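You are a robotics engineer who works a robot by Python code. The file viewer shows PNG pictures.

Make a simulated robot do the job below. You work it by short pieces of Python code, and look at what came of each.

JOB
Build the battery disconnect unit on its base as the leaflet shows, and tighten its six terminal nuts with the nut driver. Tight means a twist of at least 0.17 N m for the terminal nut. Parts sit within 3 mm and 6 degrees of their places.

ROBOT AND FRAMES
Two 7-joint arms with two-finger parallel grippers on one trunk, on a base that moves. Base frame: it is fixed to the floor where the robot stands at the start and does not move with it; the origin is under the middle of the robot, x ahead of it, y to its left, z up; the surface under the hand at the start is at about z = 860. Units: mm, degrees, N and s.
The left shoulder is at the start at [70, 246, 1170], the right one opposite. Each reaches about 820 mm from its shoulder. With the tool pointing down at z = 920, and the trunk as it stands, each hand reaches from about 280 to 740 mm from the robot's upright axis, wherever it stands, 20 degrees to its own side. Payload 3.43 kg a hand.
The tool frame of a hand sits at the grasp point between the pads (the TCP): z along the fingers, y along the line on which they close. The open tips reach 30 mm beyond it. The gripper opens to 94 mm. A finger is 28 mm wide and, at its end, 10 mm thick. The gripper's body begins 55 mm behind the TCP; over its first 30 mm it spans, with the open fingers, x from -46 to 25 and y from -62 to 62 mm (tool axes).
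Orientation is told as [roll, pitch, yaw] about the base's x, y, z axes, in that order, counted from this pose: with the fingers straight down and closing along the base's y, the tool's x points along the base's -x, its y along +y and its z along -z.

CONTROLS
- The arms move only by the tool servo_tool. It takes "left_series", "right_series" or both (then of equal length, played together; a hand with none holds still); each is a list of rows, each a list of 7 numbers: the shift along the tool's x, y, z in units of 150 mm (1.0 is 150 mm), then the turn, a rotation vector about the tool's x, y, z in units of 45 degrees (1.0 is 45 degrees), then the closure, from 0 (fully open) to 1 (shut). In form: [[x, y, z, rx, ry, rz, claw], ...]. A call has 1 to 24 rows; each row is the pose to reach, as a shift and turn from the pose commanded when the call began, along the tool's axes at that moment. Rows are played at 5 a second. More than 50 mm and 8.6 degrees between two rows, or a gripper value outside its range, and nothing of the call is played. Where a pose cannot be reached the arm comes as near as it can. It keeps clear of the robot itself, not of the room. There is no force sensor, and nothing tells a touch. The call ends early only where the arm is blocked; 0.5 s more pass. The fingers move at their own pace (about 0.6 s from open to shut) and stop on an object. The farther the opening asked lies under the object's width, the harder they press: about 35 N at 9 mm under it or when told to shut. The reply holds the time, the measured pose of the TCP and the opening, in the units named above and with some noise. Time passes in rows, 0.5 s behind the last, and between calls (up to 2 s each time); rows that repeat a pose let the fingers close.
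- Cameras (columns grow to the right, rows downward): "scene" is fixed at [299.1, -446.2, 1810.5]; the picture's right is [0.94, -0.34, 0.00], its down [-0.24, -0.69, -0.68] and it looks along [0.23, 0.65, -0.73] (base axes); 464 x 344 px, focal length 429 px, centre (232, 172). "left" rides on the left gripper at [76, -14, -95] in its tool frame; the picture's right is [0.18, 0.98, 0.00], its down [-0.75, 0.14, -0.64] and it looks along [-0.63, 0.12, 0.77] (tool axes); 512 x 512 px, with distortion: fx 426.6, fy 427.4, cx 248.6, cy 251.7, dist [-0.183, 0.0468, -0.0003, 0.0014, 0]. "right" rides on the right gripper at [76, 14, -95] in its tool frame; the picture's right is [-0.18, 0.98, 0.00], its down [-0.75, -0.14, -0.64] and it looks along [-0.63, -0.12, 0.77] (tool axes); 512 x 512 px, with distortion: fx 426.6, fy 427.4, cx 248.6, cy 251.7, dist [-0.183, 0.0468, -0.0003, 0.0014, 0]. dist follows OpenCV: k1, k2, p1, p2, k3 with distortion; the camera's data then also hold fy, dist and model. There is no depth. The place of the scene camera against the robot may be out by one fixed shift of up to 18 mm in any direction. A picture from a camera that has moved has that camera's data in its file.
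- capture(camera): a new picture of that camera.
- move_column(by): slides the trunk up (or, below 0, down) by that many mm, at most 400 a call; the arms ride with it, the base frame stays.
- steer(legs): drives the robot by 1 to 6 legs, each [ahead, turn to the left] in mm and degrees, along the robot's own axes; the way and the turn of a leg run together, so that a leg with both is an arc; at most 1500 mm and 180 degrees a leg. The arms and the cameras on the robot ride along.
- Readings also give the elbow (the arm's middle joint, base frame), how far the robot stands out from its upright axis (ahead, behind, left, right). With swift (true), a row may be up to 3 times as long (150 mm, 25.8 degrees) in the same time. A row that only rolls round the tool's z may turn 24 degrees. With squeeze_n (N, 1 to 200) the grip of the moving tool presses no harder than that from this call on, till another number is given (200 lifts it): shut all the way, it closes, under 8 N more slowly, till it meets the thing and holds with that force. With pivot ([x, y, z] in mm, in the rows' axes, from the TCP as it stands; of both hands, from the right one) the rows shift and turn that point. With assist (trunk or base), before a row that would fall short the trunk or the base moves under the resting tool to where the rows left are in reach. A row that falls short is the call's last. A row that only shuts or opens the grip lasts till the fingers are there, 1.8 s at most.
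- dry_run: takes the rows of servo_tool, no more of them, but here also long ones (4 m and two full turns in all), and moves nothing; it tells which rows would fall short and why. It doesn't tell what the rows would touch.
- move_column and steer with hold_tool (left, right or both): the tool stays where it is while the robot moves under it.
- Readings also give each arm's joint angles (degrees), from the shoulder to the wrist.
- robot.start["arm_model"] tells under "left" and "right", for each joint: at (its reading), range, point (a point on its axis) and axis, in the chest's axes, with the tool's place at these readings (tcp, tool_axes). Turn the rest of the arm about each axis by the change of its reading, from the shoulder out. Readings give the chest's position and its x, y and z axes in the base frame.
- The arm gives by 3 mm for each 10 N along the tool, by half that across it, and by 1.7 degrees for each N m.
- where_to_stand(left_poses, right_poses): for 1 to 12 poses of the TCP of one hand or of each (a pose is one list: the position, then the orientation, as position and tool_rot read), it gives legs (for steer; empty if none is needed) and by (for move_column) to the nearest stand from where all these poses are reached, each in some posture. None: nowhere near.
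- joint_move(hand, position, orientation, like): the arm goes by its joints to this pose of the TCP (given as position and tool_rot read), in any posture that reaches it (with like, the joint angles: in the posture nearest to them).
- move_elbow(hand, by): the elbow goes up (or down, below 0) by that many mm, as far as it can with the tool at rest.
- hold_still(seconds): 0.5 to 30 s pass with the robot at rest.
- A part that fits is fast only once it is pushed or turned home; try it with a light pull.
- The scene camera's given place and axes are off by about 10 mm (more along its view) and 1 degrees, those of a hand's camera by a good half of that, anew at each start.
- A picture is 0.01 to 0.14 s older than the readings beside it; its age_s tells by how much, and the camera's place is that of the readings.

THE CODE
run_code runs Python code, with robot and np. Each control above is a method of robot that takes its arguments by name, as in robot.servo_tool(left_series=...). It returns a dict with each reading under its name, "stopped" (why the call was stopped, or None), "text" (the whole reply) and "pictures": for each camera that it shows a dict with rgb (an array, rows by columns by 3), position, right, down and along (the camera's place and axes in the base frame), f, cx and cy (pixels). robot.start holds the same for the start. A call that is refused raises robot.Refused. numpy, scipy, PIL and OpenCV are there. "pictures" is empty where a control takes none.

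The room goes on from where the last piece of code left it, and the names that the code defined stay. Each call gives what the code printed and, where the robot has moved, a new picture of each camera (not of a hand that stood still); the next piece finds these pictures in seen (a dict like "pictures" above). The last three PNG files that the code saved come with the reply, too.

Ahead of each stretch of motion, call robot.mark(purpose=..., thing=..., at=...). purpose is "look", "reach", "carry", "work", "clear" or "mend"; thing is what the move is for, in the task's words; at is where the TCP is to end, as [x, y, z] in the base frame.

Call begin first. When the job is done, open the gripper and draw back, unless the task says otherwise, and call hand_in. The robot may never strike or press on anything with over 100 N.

Request:
begin()

```text
The code runs in /workdir/runs/start0.
time_s: 0.0
left_position: [421.7, 408.7, 1161.7]
left_tool_rot: [0.0, 0.0, 0.1]
left_gripper_width: 94.1
left_joint angles: [145.9, 78.0, 58.3, 105.2, 51.8, 141.2, 152.1]
left_elbow: [131.3, 524.2, 1232.8]
right_position: [517.7, -397.8, 1150.0]
right_tool_rot: [0.1, 0.0, 0.1]
right_gripper_width: 94.2
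right_joint angles: [153.7, -0.1, -25.0, 84.6, 36.1, -85.1, -1.7]
right_elbow: [222.4, -257.2, 1418.9]
trunk travel left (down, up): [-750.0, 90.0]
robot x, y, heading: [0.9, -2.0, -0.1]
stands out: [564.0, 272.0, 592.0, 460.0]
chest position: [-0.2, 0.3, 1169.6]
chest axes: [[1.0, 0.0, -0.0001], [0.0, 1.0, -0.0001], [0.0001, 0.0001, 1.0]]
at 0 s; pictures: scene, right, left
```

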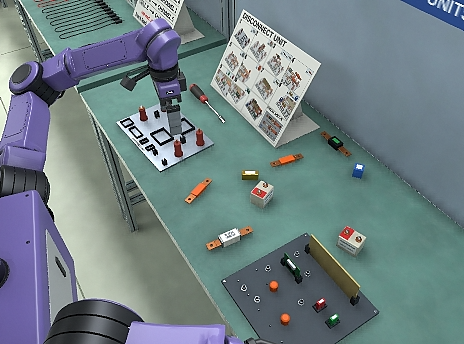

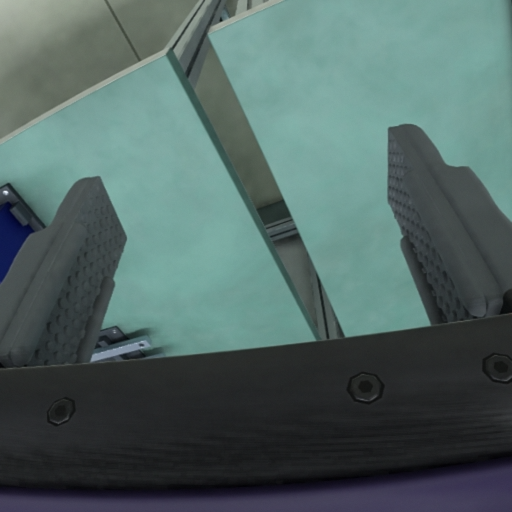

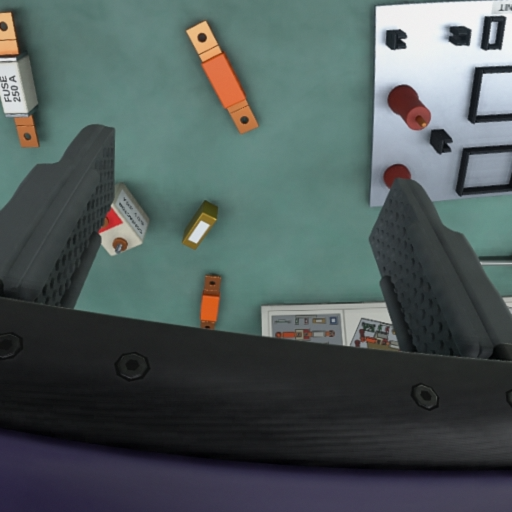

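```python
import cv2, os
from PIL import Image
print(os.getcwd())
S=robot.start
for k,v in S.items():
    if k not in('pictures',): print(k, v)
for c,p in S['pictures'].items():
    print(c,{k:v for k,v in p.items() if k!='rgb'})
def up(rgb,name,box=None,s=3):
    a=rgb if box is None else rgb[box[1]:box[3],box[0]:box[2]]
    Image.fromarray(a).resize((int(a.shape[1]*s),int(a.shape[0]*s)),Image.LANCZOS).save(name)
up(S['pictures']['scene']['rgb'],'s.png',s=3)
up(S['pictures']['scene']['rgb'],'s2.png',(200,0,330,150),s=7)
up(S['pictures']['left']['rgb'],'l.png',s=2)
```

```text
/workdir/runs/start0
stopped None
text time_s: 0.0
left_position: [421.7, 408.7, 1161.7]
left_tool_rot: [0.0, 0.0, 0.1]
left_gripper_width: 94.1
left_joint angles: [145.9, 78.0, 58.3, 105.2, 51.8, 141.2, 152.1]
left_elbow: [131.3, 524.2, 1232.8]
right_position: [517.7, -397.8, 1150.0]
right_tool_rot: [0.1, 0.0, 0.1]
right_gripper_width: 94.2
right_joint angles: [153.7, -0.1, -25.0, 84.6, 36.1, -85.1, -1.7]
right_elbow: [222.4, -257.2, 1418.9]
trunk travel left (down, up): [-750.0, 90.0]
robot x, y, heading: [0.9, -2.0, -0.1]
stands out: [564.0, 272.0, 592.0, 460.0]
chest position: [-0.2, 0.3, 1169.6]
chest axes: [[1.0, 0.0, -0.0001], [0.0, 1.0, -0.0001], [0.0001, 0.0001, 1.0]]
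time_s 0.0
left_position [421.7, 408.7, 1161.7]
left_tool_rot [0.0, 0.0, 0.1]
left_gripper_width 94.1
left_joint angles [145.9, 78.0, 58.3, 105.2, 51.8, 141.2, 152.1]
left_elbow [131.3, 524.2, 1232.8]
right_position [517.7, -397.8, 1150.0]
right_tool_rot [0.1, 0.0, 0.1]
right_gripper_width 94.2
right_joint angles [153.7, -0.1, -25.0, 84.6, 36.1, -85.1, -1.7]
right_elbow [222.4, -257.2, 1418.9]
trunk travel left (down, up) [-750.0, 90.0]
robot x, y, heading [0.9, -2.0, -0.1]
stands out [564.0, 272.0, 592.0, 460.0]
chest position [-0.2, 0.3, 1169.6]
chest axes [[1.0, 0.0, -0.0001], [0.0, 1.0, -0.0001], [0.0001, 0.0001, 1.0]]
arm_model {'left': {'at': [145.86, 78.0, 58.25, 105.22, 51.75, 141.21, 152.12], 'range': [[-66.0, 170.0], [-23.0, 147.0], [-147.0, 147.0], [2.0, 144.0], [-164.0, 164.0], [-164.0, 164.0], [-172.0, 172.0]], 'point': [[69.9, 177.0, 0.1], [69.9, 246.2, 0.1], [80.0, 331.1, 15.1], [130.4, 524.1, 61.6], [230.6, 505.0, 105.4], [421.7, 407.8, 181.4], [421.7, 407.8, 126.4]], 'axis': [[0.0, -1.0, -0.0001], [-0.8278, 0.0, 0.561], [-0.1166, -0.9781, -0.1722], [0.4152, 0.1095, -0.9031], [-0.84, 0.4274, -0.3343], [-0.4051, 0.7654, 0.5001], [-0.0001, 0.0, 1.0]], 'slides': [False, False, False, False, False, False, False], 'tcp': [421.7, 407.8, -8.6], 'tool_axes': [[-1.0, -0.0002, -0.0001], [-0.0002, 1.0, 0.0], [0.0001, 0.0, -1.0]]}, 'right': {'at': [153.72, -0.12, -25.0, 84.61, 36.13, -85.06, -1.7], 'range': [[-66.0, 170.0], [-23.0, 147.0], [-147.0, 147.0], [2.0, 144.0], [-164.0, 164.0], [-164.0, 164.0], [-172.0, 172.0]], 'point': [[69.9, -177.2, 0.1], [69.9, -246.4, 0.1], [108.3, -246.2, 77.9], [222.1, -258.3, 247.8], [324.0, -302.1, 241.7], [517.6, -397.8, 170.2], [517.6, -397.7, 115.2]], 'axis': [[0.0, -1.0, -0.0001], [0.8967, 0.0, -0.4427], [0.4427, 0.0021, 0.8967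], [0.3781, 0.9063, -0.1888], [0.851, -0.4206, -0.3145], [-0.0249, -0.8655, -0.5003], [0.0004, 0.0001, -1.0]], 'slides': [False, False, False, False, False, False, False], 'tcp': [517.7, -397.7, -19.8], 'tool_axes': [[-1.0, -0.0007, -0.0004], [-0.0007, 1.0, 0.0001], [0.0004, 0.0001, -1.0]]}}
scene {'position': array([ 299.1, -446.2, 1810.5]), 'right': array([ 0.942 , -0.3356,  0.    ]), 'down': array([-0.2446, -0.6864, -0.6849]), 'along': array([ 0.2299,  0.6452, -0.7286]), 'f': 428.7, 'cx': 232.0, 'cy': 172.0, 'age_s': 0.049}
right {'position': array([ 440.5, -383.8, 1245. ]), 'right': array([1.850e-01, 9.827e-01, 2.000e-04]), 'down': array([ 0.7524, -0.1418,  0.6433]), 'along': array([ 0.6322, -0.1188, -0.7656]), 'f': 426.6, 'cx': 248.6, 'cy': 251.7, 'fy': 427.4, 'dist': array([-0.183 ,  0.0468, -0.0003,  0.0014,  0.    ]), 'model': 'radial', 'age_s': 0.049}
left {'position': array([ 346.6,  393.2, 1257.4]), 'right': array([-0.1837,  0.983 ,  0.001 ]), 'down': array([0.7538, 0.1402, 0.6419]), 'along': array([ 0.6309,  0.1187, -0.7667]), 'f': 426.6, 'cx': 248.6, 'cy': 251.7, 'fy': 427.4, 'dist': array([-0.183 ,  0.0468, -0.0003,  0.0014,  0.    ]), 'model': 'radial', 'age_s': 0.056}
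at 0 s; pictures: s.png, s2.png, l.png
```

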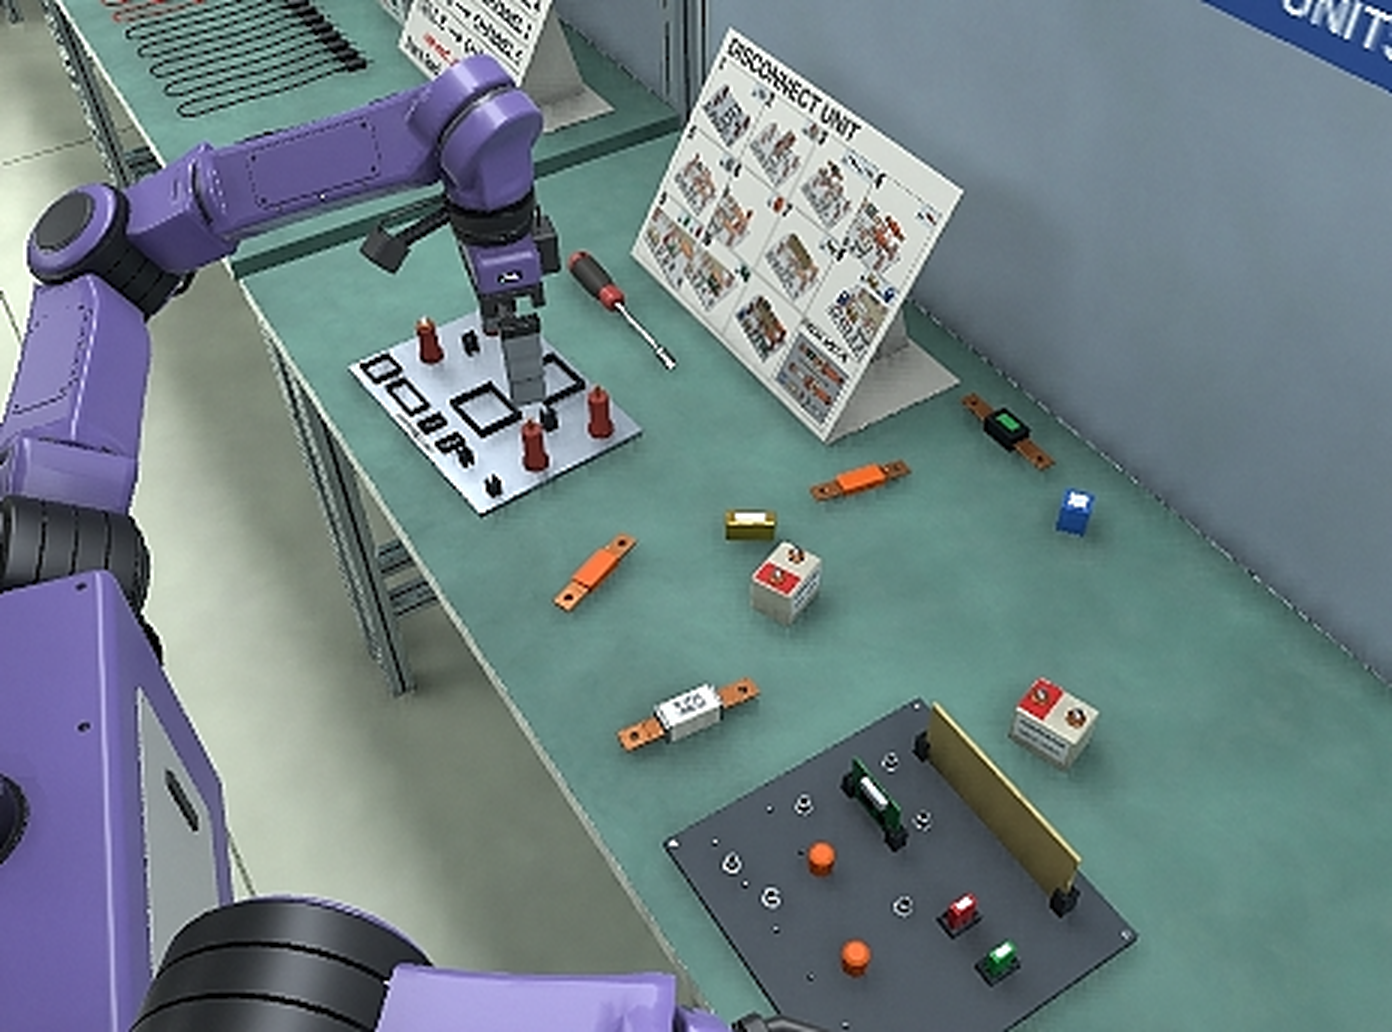

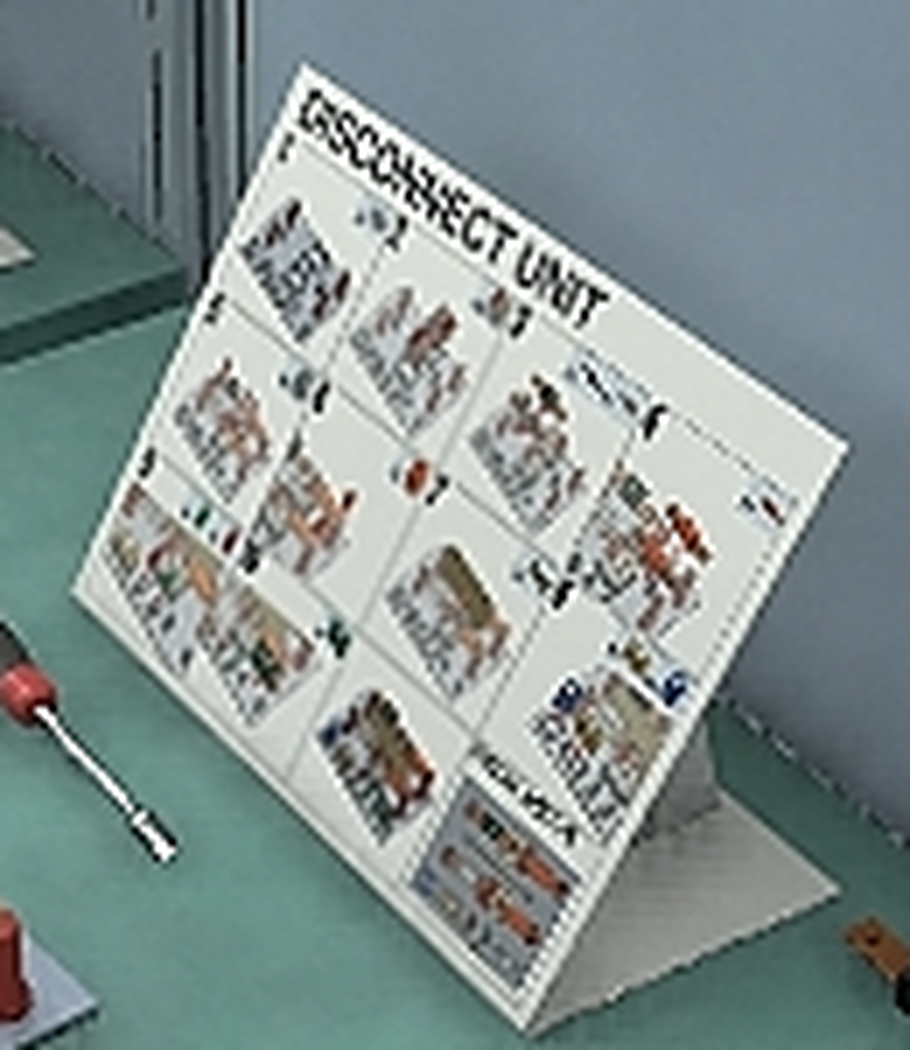

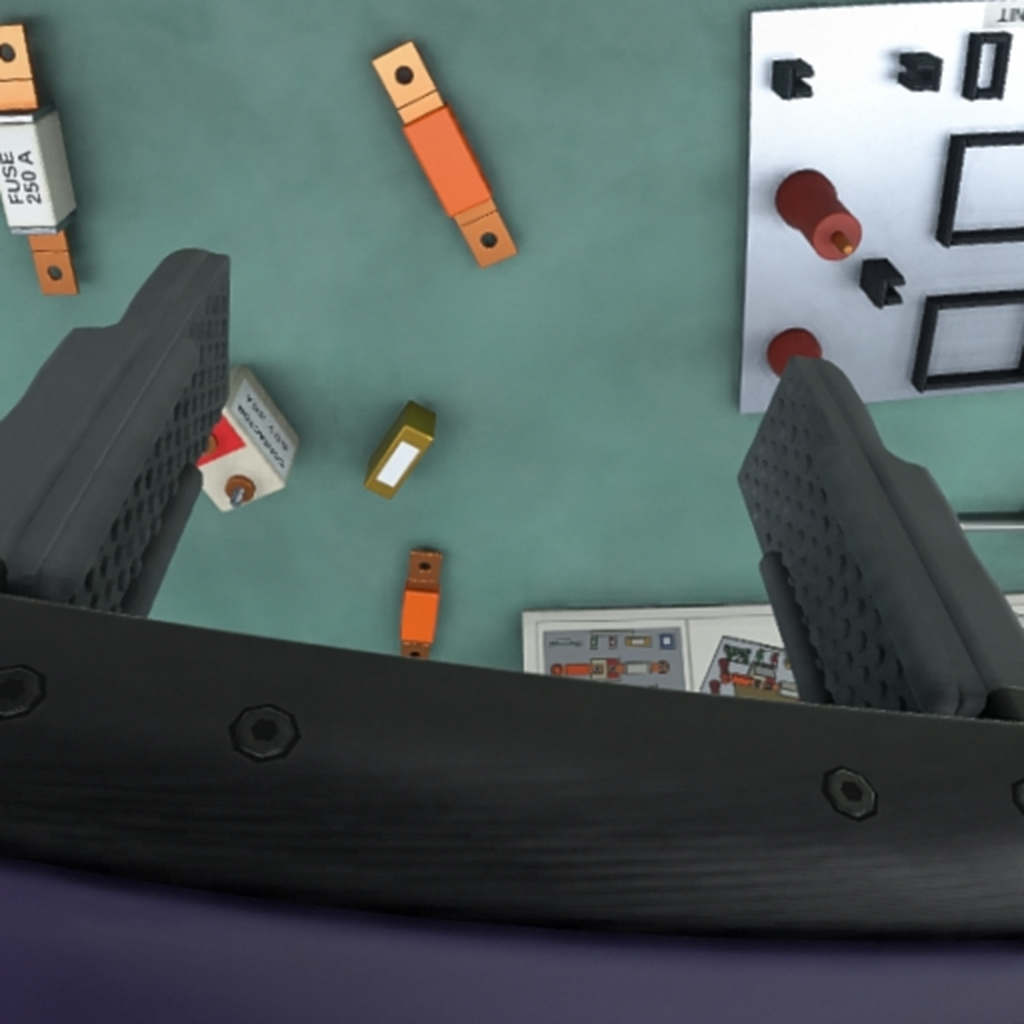

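```python
from scipy.spatial.transform import Rotation as Rot
np.set_printoptions(precision=1,suppress=True,linewidth=160)
def camK(p): return np.array([[p['f'],0,p['cx']],[0,p.get('fy',p['f']),p['cy']],[0,0,1.]])
def camD(p): return np.array(p.get('dist',np.zeros(5)),float)
def camR(p):
    M=np.array([p['right'],p['down'],p['along']],float).T
    u,_,vt=np.linalg.svd(M); return u@vt
def rays(p,uv):
    uv=np.array(uv,float).reshape(-1,1,2)
    n=cv2.undistortPointsIter(uv,camK(p),camD(p),None,None,(3,50,1e-9)).reshape(-1,2)
    d=np.c_[n,np.ones(len(n))]@camR(p).T
    return d/np.linalg.norm(d,axis=1,keepdims=True)
def onz(p,uv,z):
    d=rays(p,uv); o=np.array(p['position'],float)
    r=o+d*((z-o[2])/d[:,2])[:,None]
    return r if len(r)>1 else r[0]
def proj(p,X):
    X=np.array(X,float).reshape(-1,3)
    Xc=(X-np.array(p['position']))@camR(p)
    uv,_=cv2.projectPoints(Xc,np.zeros(3),np.zeros(3),camK(p),camD(p))
    uv=uv.reshape(-1,2)
    return uv if len(uv)>1 else uv[0]
def tri(obs):
    A=np.zeros((3,3));b=np.zeros(3)
    for p,uv in obs:
        d=rays(p,uv)[0];M=np.eye(3)-np.outer(d,d);A+=M;b+=M@np.array(p['position'])
    X=np.linalg.solve(A,b)
    return X,[np.round(proj(p,X)-np.array(uv),1) for p,uv in obs]
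sc=S['pictures']['scene'];l0=S['pictures']['left']
pts={'base c1':(348,368),'base c2':(483,515),'base c3':(643,432),'leaf bl':(632,255),'leaf br':(826,441),'leaf foot':(960,381),
'driver handle':(575,262),'driver tip':(672,362),'bar1':(596,572),'bar2':(860,480),'shunt':(1007,430),'relay':(1075,522),'resistor':(750,530),'cont1':(787,598),'cont2':(1055,738),'fuse':(688,716),
'tray1':(667,843),'tray2':(920,700),'tray3':(1137,937),'tab edge1':(240,280),'tab edge2':(700,1010),'back1':(920,300),'back2':(1392,685)}
for k,v in pts.items(): print(k,onz(sc,np.array(v)/3,860))
print(tri([(sc,np.array((483,515))/3),(l0,np.array((751,12))/2)]))
print(tri([(sc,np.array((643,432))/3),(l0,np.array((741,413))/2)]))
print(tri([(sc,np.array((826,441))/3),(l0,np.array((523,612))/2)]))
print(tri([(sc,np.array((566,598))/3),(l0,np.array((404,75))/2)]))
print(tri([(sc,np.array((622,543))/3),(l0,np.array((489,240))/2)]))
print(tri([(sc,np.array((742,690))/3),(l0,np.array((55,273))/2)]))
for z in (1000,1050,1100,1150): print(z,onz(sc,np.array([(730,28),(963,190)])/3,z))
```

```text
base c1 [303.7 745.9 860. ]
base c2 [395.8 469.3 860. ]
base c3 [586.8 532.  860. ]
leaf bl [674.1 845.3 860. ]
leaf br [767.5 452.7 860. ]
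leaf foot [948.8 492.1 860. ]
driver handle [602.7 855.  860. ]
driver tip [654.2 632.2 860. ]
bar1 [482.  357.6 860. ]
bar2 [777.2 386.6 860. ]
shunt [958.9 402.8 860. ]
relay [956.7 259.1 860. ]
resistor [643.6 359.1 860. ]
cont1 [644.9 264.8 860. ]
cont2 [804.9  39.8 860. ]
fuse [510.8 169.  860. ]
tray1 [453.3  57.3 860. ]
tray2 [711.8 115.5 860. ]
tray3 [ 770.8 -141.5  860. ]
tab edge1 [205.7 957.  860. ]
tab edge2 [432.2 -81.5 860. ]
back1 [973.  641.2 860. ]
back2 [1120.6  -12.7  860. ]
(array([394.7, 530.8, 795.7]), [array([-2.3,  0.7]), array([-2.3,  7.5])])
(array([611.8, 602.3, 798.5]), [array([ 1.1, -1.7]), array([-1.2, -5.3])])
(array([791.1, 493.3, 826. ]), [array([ 0.9, -2.1]), array([-1.8, -4.9])])
(array([449.2, 366.3, 822.1]), [array([-0.7,  0.3]), array([-0.2,  2.4])])
(array([527. , 422.8, 817.2]), [array([-0.,  0.]), array([0. , 0.1])])
(array([570.5, 190. , 843.6]), [array([ 0., -0.]), array([-0. , -0.1])])
1000 [[ 900.1 1104.3 1000. ]
 [1010.9  648.3 1000. ]]
1050 [[ 863.  1008.7 1050. ]
 [ 967.   580.8 1050. ]]
1100 [[ 825.9  913.  1100. ]
 [ 923.1  513.2 1100. ]]
1150 [[ 788.9  817.4 1150. ]
 [ 879.2  445.7 1150. ]]
at 0 s; pictures: none, as the robot has not moved
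```

```python
import pickle
R0=np.diag([-1.,1,-1])
def Rrpy(r): return Rot.from_euler('xyz',r,degrees=True).as_matrix()@R0
def rpyR(R): return Rot.from_matrix(R@R0).as_euler('xyz',degrees=True)
def Rz(a): return Rot.from_euler('z',a,degrees=True).as_matrix()
last=dict(S)
cmd={h:[np.array(S[h+'_position'],float),Rrpy(S[h+'_tool_rot']),0.0] for h in('left','right')}
LOG=[]
def meas(h,r=None):
    r=r or last
    return np.array(r[h+'_position'],float),Rrpy(r[h+'_tool_rot'])
def logpics(r,tag=''):
    out={}
    for c,p in r.get('pictures',{}).items():
        q=dict(p);q['cam']=c;q['tag']=tag;q['t']=r.get('time_s')
        if c!='scene' and c+'_position' in r:
            q['tcp'],q['R']=meas(c,r);q['w']=r[c+'_gripper_width']
        q['id']=len(LOG);LOG.append(q);out[c]=q
    return out
logpics(S,'start')
def rows_for(h,poses):
    p0,Rc,_=cmd[h];rows=[]
    for p,R,c in poses:
        rows.append([*(Rc.T@(np.array(p)-p0)/150),*(Rot.from_matrix(Rc.T@R).as_rotvec(degrees=True)/45),float(np.clip(c,0,1))])
    return [[float(x) for x in r] for r in rows]
print(onz(l0,np.array([(523,612),(751,12),(741,413),(404,75),(489,240),(55,273),(7,53)])/2,860))
r=robot.capture(camera='left');print(r.keys(), r['text'])
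MOUNT={}
for h in('left','right'):
    p=S['pictures'][h];t,R=meas(h,S)
    MOUNT[h]=(R.T@(p['position']-t),R.T@camR(p));print(h,MOUNT[h][0],np.round(MOUNT[h][1].T*100,1))
def vcam(h,t,R):
    q=dict(S['pictures'][h]);q['position']=np.array(t)+R@MOUNT[h][0];M=R@MOUNT[h][1]
    q['right'],q['down'],q['along']=M.T;return q
leaf=np.array([(674,860,860),(767,465,860),(885,470,1135),(795,850,1135)],float)
for t,o in [((600,610,1110),(0,-38,14)),((640,600,1100),(0,-38,10)),((560,600,1120),(0,-40,8))]:
    R=Rrpy(o);q=vcam('left',t,R);print(t,o,q['position'],proj(q,leaf).round().tolist())
    print(robot.dry_run(left_series=rows_for('left',[(t,R,0)]))['text'])
```

```text
[[765.2 489.7 860. ]
 [381.4 511.6 860. ]
 [582.8 578.2 860. ]
 [438.2 368.5 860. ]
 [509.3 419.9 860. ]
 [561.7 198.  860. ]
 [450.8 184.2 860. ]]
dict_keys(['stopped', 'text', 'taken', 'pictures']) taken
left [ 75.1 -15.4 -95.7] [[ 18.2  98.3  -0.1]
 [-75.4  13.9 -64.2]
 [-63.1  11.8  76.7]]
right [ 77.2  14.3 -95. ] [[-18.7  98.2   0.1]
 [-75.2 -14.2 -64.4]
 [-63.2 -12.1  76.5]]
(600, 610, 1110) (0, -38, 14) [ 489.1  566.5 1139.2] [[512.0, 37.0], [31.0, -69.0], [-33.0, 301.0], [407.0, 357.0]]
every row is in reach
(640, 600, 1100) (0, -38, 10) [ 526.3  564.4 1129.2] [[587.0, 13.0], [51.0, -86.0], [-10.0, 317.0], [472.0, 373.0]]
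every row is in reach
(560, 600, 1120) (0, -40, 8) [ 444.2  568.2 1145. ] [[520.0, 35.0], [74.0, -31.0], [30.0, 290.0], [424.0, 339.0]]
every row is in reach
at 0 s; pictures: scene
```

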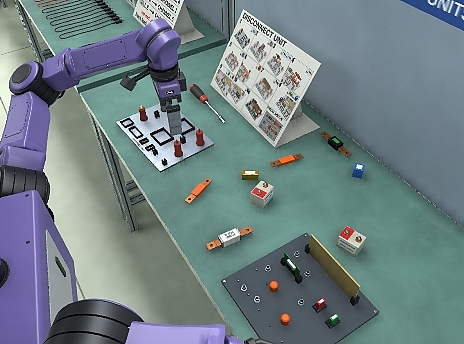

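```python
from scipy.spatial.transform import Slerp
def plan(h,wps,step=42.,astep=7.5,blend=0.0,ease=True,minrows=1):
    """wps: list of (p,R,claw) ; polyline with rounded corners, sampled into rows"""
    P=[cmd[h][0]]+[np.array(w[0],float) for w in wps]
    Rs=[cmd[h][1]]+[w[1] for w in wps]
    C=[cmd[h][2]]+[w[2] for w in wps]
    L=[]
    for i in range(len(wps)):
        st=wps[i][3] if len(wps[i])>3 else step
        d=np.linalg.norm(P[i+1]-P[i]);a=np.degrees(Rot.from_matrix(Rs[i].T@Rs[i+1]).magnitude())
        L.append(max(d/st,a/astep,1e-3))
    s=np.r_[0,np.cumsum(L)];T=s[-1]
    sl=Slerp(s,Rot.from_matrix(np.array(Rs)))
    P=np.array(P)
    def pos(u): return np.array([np.interp(u,s,P[:,k]) for k in range(3)])
    n=max(minrows,int(np.ceil(T+(1 if ease and T>1.5 else 0))))
    w=np.ones(n)
    if ease and n>=3: w[0]=w[-1]=0.5
    us=np.cumsum(w)/w.sum()*T
    out=[]
    for k,u in enumerate(us):
        u=min(u,T)
        b=min(blend,u,T-u)
        p=np.mean([pos(u+x) for x in np.linspace(-b,b,9)],0) if b>0 else pos(u)
        out.append((p,sl(u).as_matrix(),float(np.interp(u,s,C))))
    return out
def play(series,show=True,**kw):
    """series: dict hand-> list of poses"""
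    global last
    n=max(len(v) for v in series.values())
    series={h:v+[v[-1]]*(n-len(v)) for h,v in series.items()}
    nch=int(np.ceil(n/24));sz=int(np.ceil(n/nch))
    for i in range(0,n,sz):
        a={h+'_series':rows_for(h,v[i:i+sz]) for h,v in series.items()}
        r=robot.servo_tool(**a,**kw);last={**last,**r}
        for h,v in series.items():
            p,R,c=v[i:i+sz][-1];cmd[h]=[np.array(p,float),R,c]
        if r['stopped']:
            print('STOPPED',r['stopped']);print(r['text'])
            for h in series: cmd[h][0],cmd[h][1]=meas(h)
            break
    if show:
        for h in series:
            t,R=meas(h);print(f"t={r['time_s']} {h} pos",t,'rot',last[h+'_tool_rot'],'w',last[h+'_gripper_width'],'err',t-cmd[h][0],Rot.from_matrix(R@cmd[h][1].T).as_rotvec(degrees=True),'J',last[h+'_joint angles'])
    return r
def go(h,wps,kw={},**k): return play({h:plan(h,wps,**k)},**kw)
def dry(h,poses):
    if len(poses)>24: poses=[poses[int(round(i))] for i in np.linspace(0,len(poses)-1,24)]
    return robot.dry_run(**{h+'_series':rows_for(h,poses)})['text']
def snap(c,tag='',n=1):
    ps=[robot.capture(camera=c)['pictures'][c] for _ in range(n)]
    q=dict(ps[-1]);q['cam']=c;q['tag']=tag
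    if n>1:
        q['rgb']=np.mean([p['rgb'] for p in ps],0).round().astype(np.uint8)
        for k in('position','right','down','along'): q[k]=np.mean([p[k] for p in ps],0)
    if c!='scene':
        q['tcp'],q['R']=meas(c);q['w']=last[c+'_gripper_width'];q['cmd']=[np.array(x) for x in cmd[c]]
    q['id']=len(LOG);LOG.append(q);return q
robot.mark(purpose='look',thing='leaflet',at=[600,620,1090])
r=go('left',[((600,620,1090),Rrpy((0,-35,14)),0)])
print(r['text']);print(r['pictures'].keys())
for i in range(3):
    q=robot.capture(camera='left')['pictures']['left'];print(q['position'],np.round(q['along'],4).tolist(),q['age_s'])
a1=snap('left','leaf1',4)
up(a1['rgb'][::-1,::-1],'a.png',s=2.5)
```

```text
t=2.2 left pos [ 600.8  620.9 1089.6] rot [0.3, -34.9, 13.7] w 94.1 err [ 0.8  0.9 -0.4] [ 0.2  0.2 -0.1] J [120.7, 73.5, 62.2, 66.9, 73.6, 70.8, 166.8]
time_s: 2.2
left_position: [600.8, 620.9, 1089.6]
left_tool_rot: [0.3, -34.9, 13.7]
left_gripper_width: 94.1
left_joint angles: [120.7, 73.5, 62.2, 66.9, 73.6, 70.8, 166.8]
left_elbow: [167.4, 516.0, 1208.7]
right_position: [517.6, -397.7, 1150.1]
right_tool_rot: [0.1, 0.0, 0.1]
right_gripper_width: 94.2
right_joint angles: [153.7, -0.1, -25.0, 84.6, 36.1, -85.1, -1.7]
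right_elbow: [222.4, -257.2, 1418.9]
left joints allow a turn about the tool's z of: [340.0, 0.0]
trunk travel left (down, up): [-750.0, 90.0]
robot x, y, heading: [0.9, -2.0, -0.1]
stands out: [641.0, 272.0, 684.0, 459.0]
chest position: [-0.4, 0.3, 1169.6]
chest axes: [[1.0, 0.0, 0.0001], [0.0, 1.0, -0.0001], [-0.0001, 0.0001, 1.0]]
dict_keys([])
[ 490.6  577.7 1123.9] [0.8995, 0.3452, -0.2677] 0.029
[ 490.6  577.7 1123.9] [0.8995, 0.3452, -0.2677] 0.029
[ 490.6  577.7 1123.9] [0.8995, 0.3452, -0.2677] 0.029
at 2 s; pictures: scene, left, a.png
```

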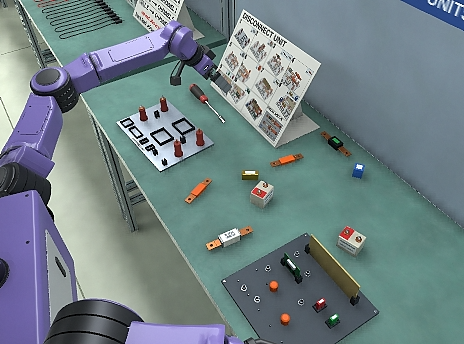

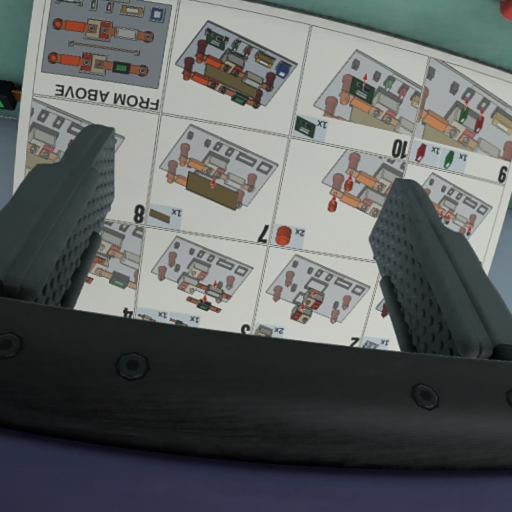

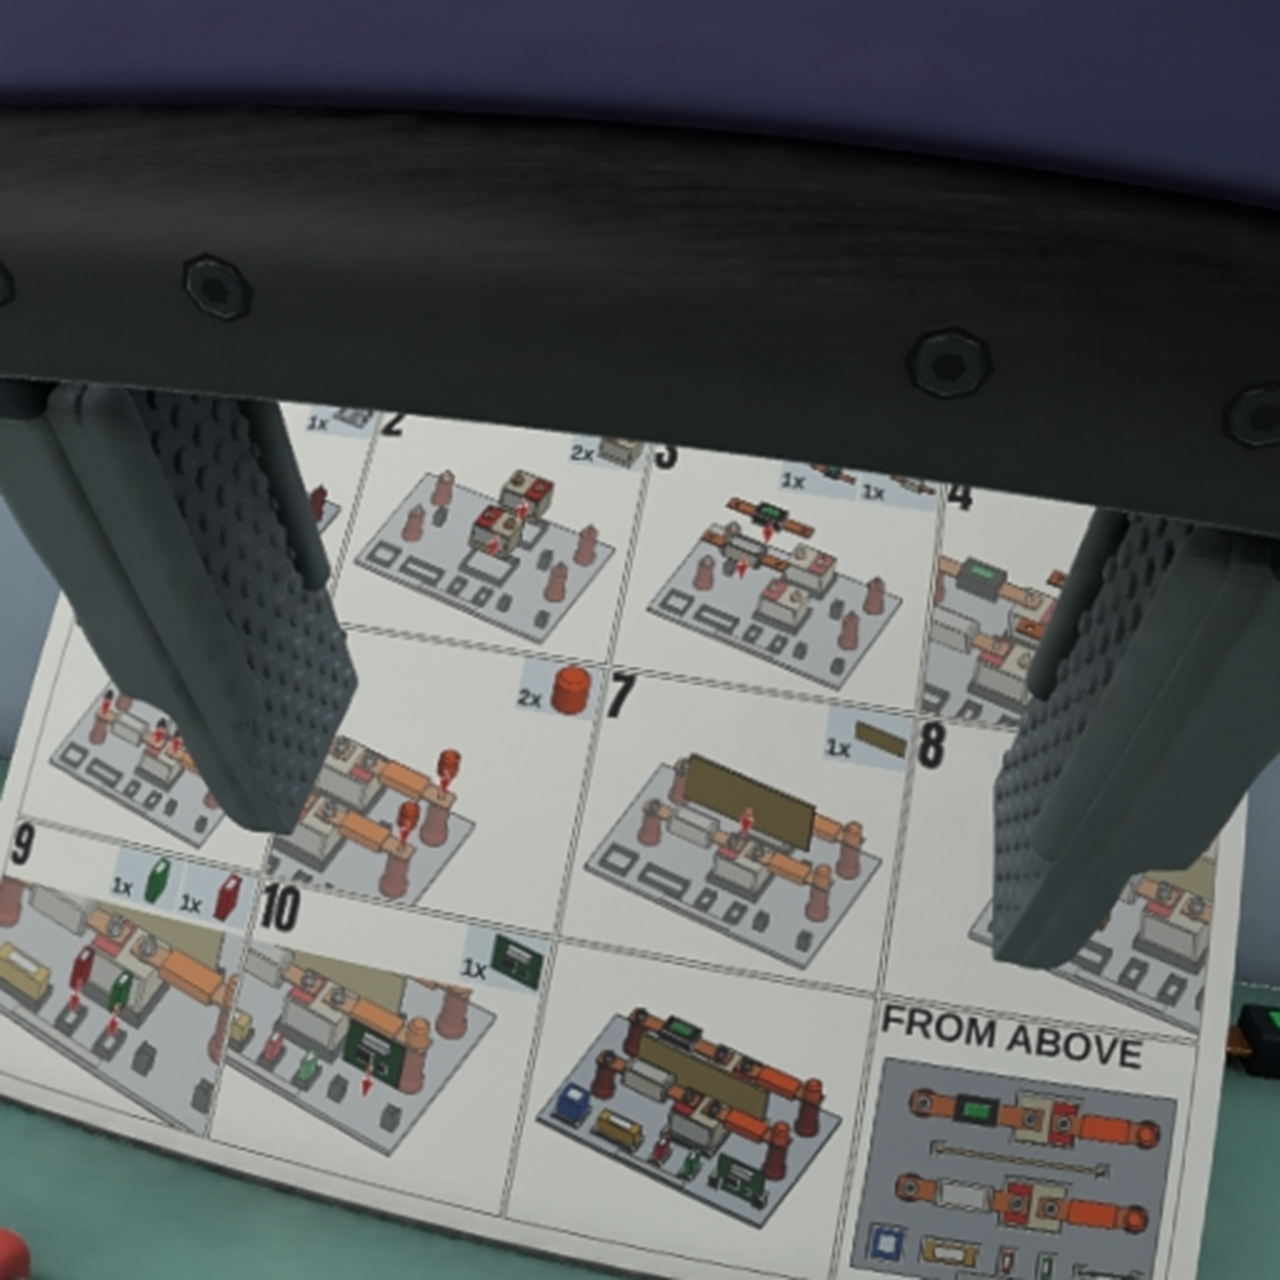

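```python
def view(q,name,box=None,s=4,flip=True,grid=0,marks=None,gamma=1.0):
    """crop (raw px box), upscale; labels are raw px coords"""
    a=q['rgb'];H,W=a.shape[:2]
    if box is None: box=(0,0,W,H)
    x0,y0,x1,y1=[int(round(v)) for v in box];x0=max(x0,0);y0=max(y0,0);x1=min(x1,W);y1=min(y1,H)
    c=a[y0:y1,x0:x1]
    if gamma!=1: c=(255*(c/255.)**gamma).astype(np.uint8)
    im=np.array(Image.fromarray(c).resize((int((x1-x0)*s),int((y1-y0)*s)),Image.BICUBIC))
    if flip: im=np.ascontiguousarray(im[::-1,::-1])
    h,w=im.shape[:2]
    def T(u,v):
        X=(u-x0+.5)*s-.5;Y=(v-y0+.5)*s-.5
        return (w-1-X,h-1-Y) if flip else (X,Y)
    if grid:
        for u in range((x0//grid+1)*grid,x1,grid):
            X=int(round(T(u,0)[0]));cv2.line(im,(X,0),(X,8),(255,255,0),1);cv2.putText(im,str(u),(X-12,22),0,.42,(255,255,0),1,cv2.LINE_AA)
            for v in range((y0//grid+1)*grid,y1,grid):
                Y=int(round(T(u,v)[1]));cv2.drawMarker(im,(X,Y),(255,255,0),cv2.MARKER_CROSS,5,1)
        for v in range((y0//grid+1)*grid,y1,grid):
            Y=int(round(T(0,v)[1]));cv2.line(im,(0,Y),(8,Y),(255,255,0),1);cv2.putText(im,str(v),(10,Y+4),0,.42,(255,255,0),1,cv2.LINE_AA)
    if marks is not None:
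        for m in np.array(marks).reshape(-1,2):
            X,Y=T(*m);cv2.drawMarker(im,(int(round(X)),int(round(Y))),(255,0,255),cv2.MARKER_CROSS,11,1)
    if name: Image.fromarray(im).save(name)
    return im
view(a1,'a.png',(20,0,310,130),s=5)
view(a1,'b.png',(130,210,400,350),s=5)
view(a1,'c.png',(280,40,512,260),s=5)
```

```text
at 2 s; pictures: a.png, b.png, c.png
```

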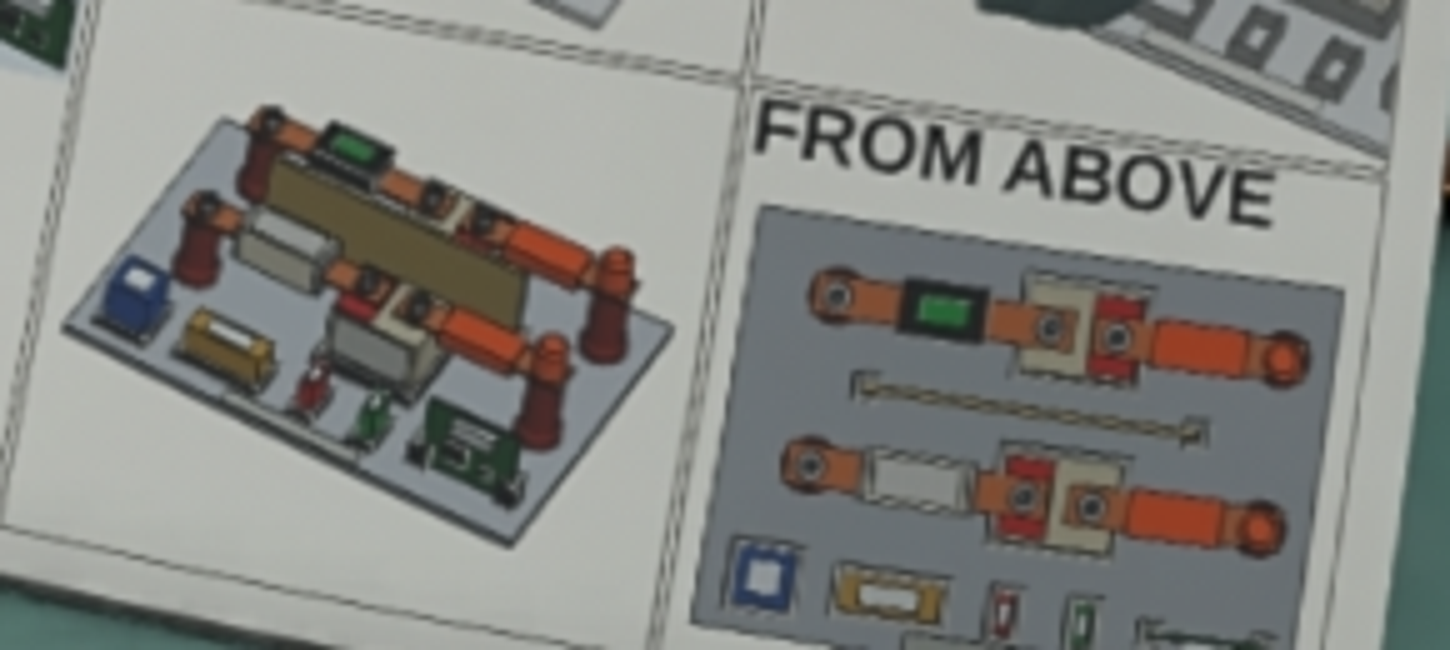

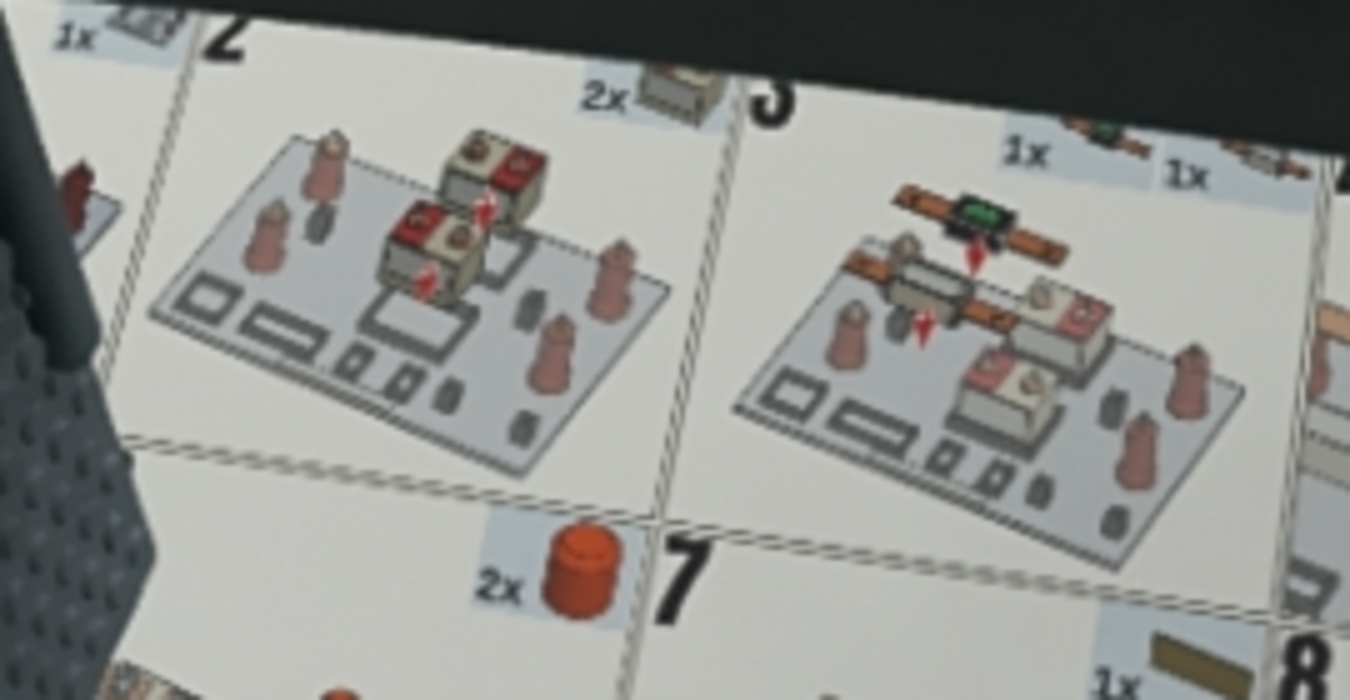

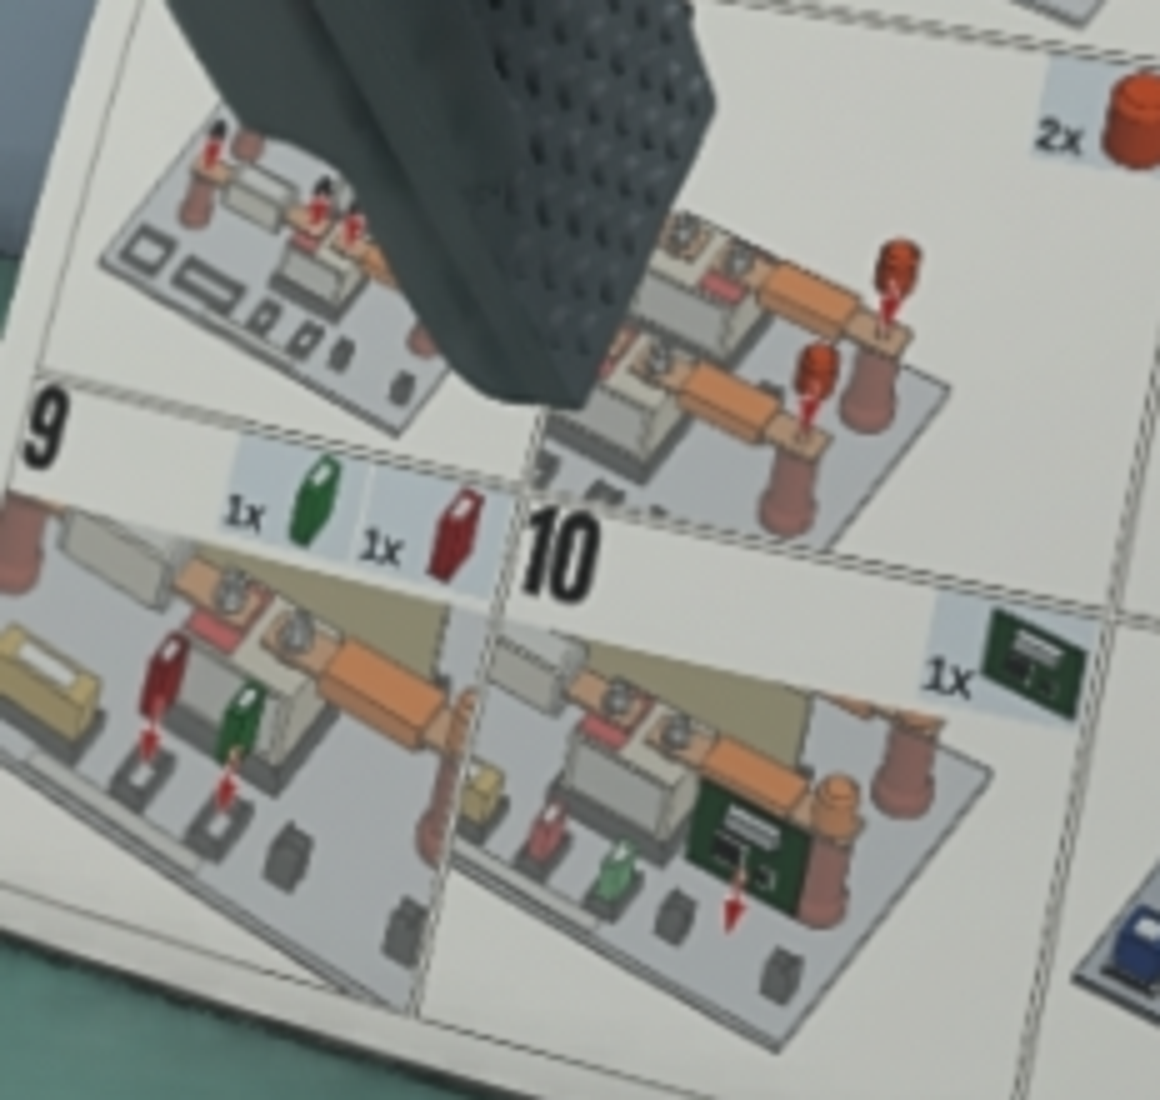

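```python
def pose_from_cam(h,c,R): return np.array(c)-R@MOUNT[h][0]
R=Rrpy((0,-53,12));t=pose_from_cam('left',(470,585,1135),R);print(t)
ps=plan('left',[(t,R,0)]);d=dry('left',ps);print(d)
if 'every row' in d:
    robot.mark(purpose='look',thing='leaflet',at=[float(x) for x in t])
    play({'left':ps})
    a2=snap('left','leaf2',4)
    view(a2,'a.png',(0,0,512,300),s=3)
```

```text
[ 585.8  625.3 1137.4]
every row is in reach
t=3.9 left pos [ 587.5  624.2 1136.3] rot [0.0, -53.1, 11.6] w 94.1 err [ 1.7 -1.1 -1.1] [ 0.  -0.1 -0.4] J [85.8, 86.3, 107.8, 81.4, 65.1, 59.3, 172.2]
at 4 s; pictures: scene, left, a.png
```

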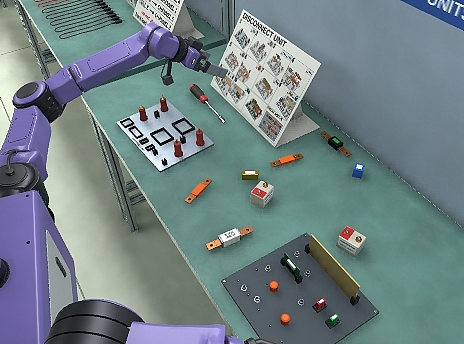

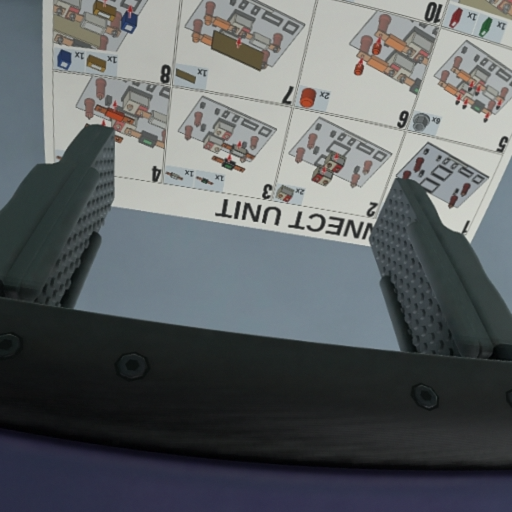

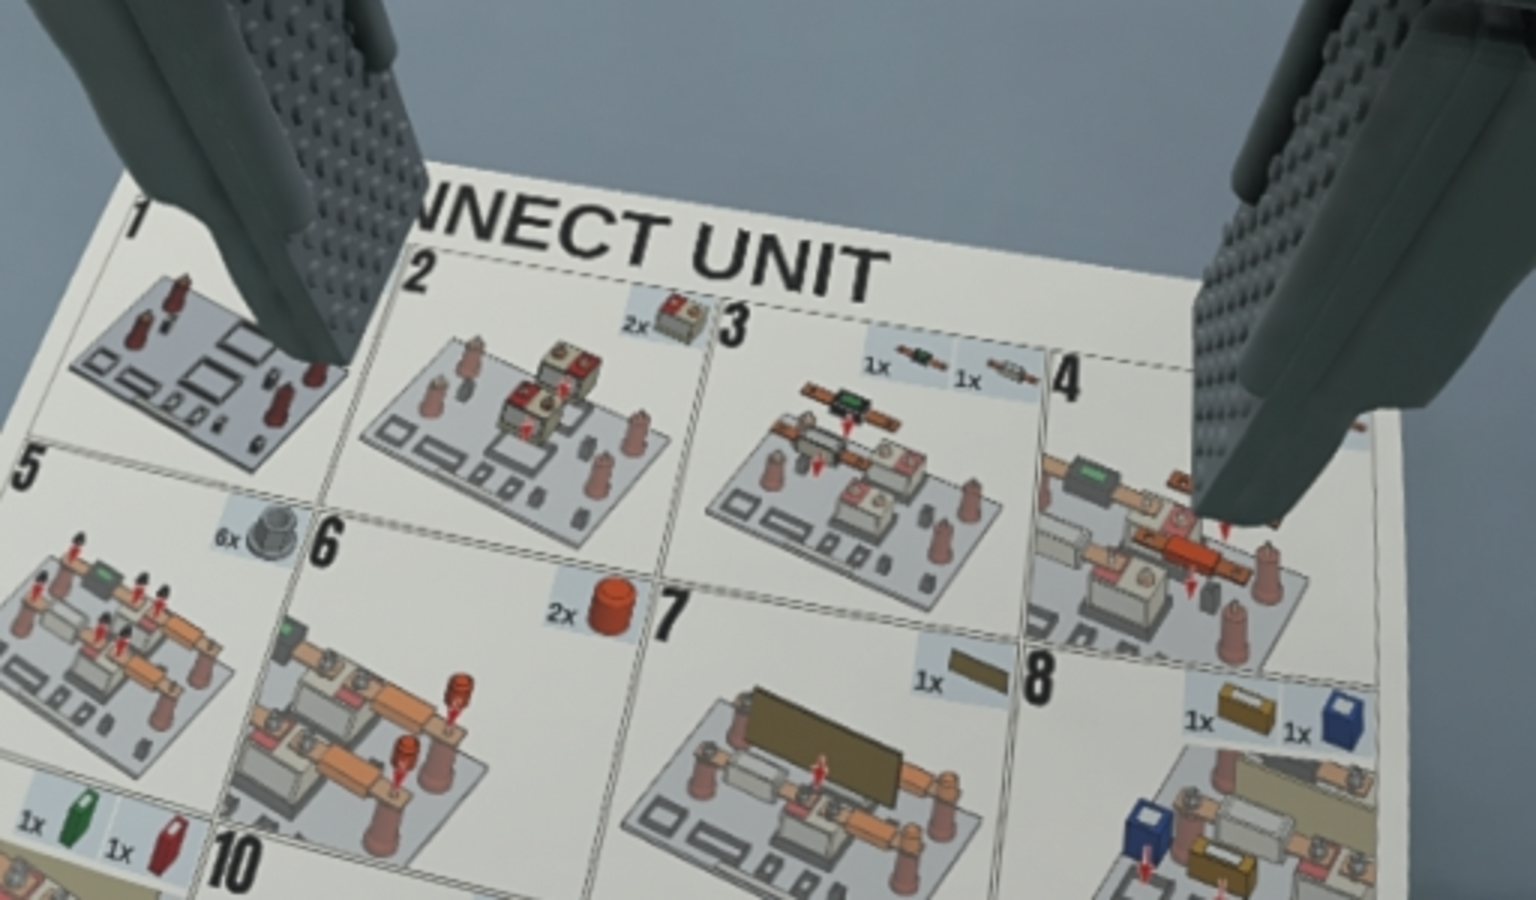

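```python
s1=snap('scene','s1',8)
L0=LOG[2];print(L0['cam'])
view(s1,'a.png',(105,90,285,260),s=7,flip=False,grid=10)
view(s1,'b.png',(200,210,390,344),s=7,flip=False,grid=10)
view(s1,'c.png',(230,110,390,220),s=8,flip=False,grid=10)
```

```text
left
at 4 s; pictures: a.png, b.png, c.png
```

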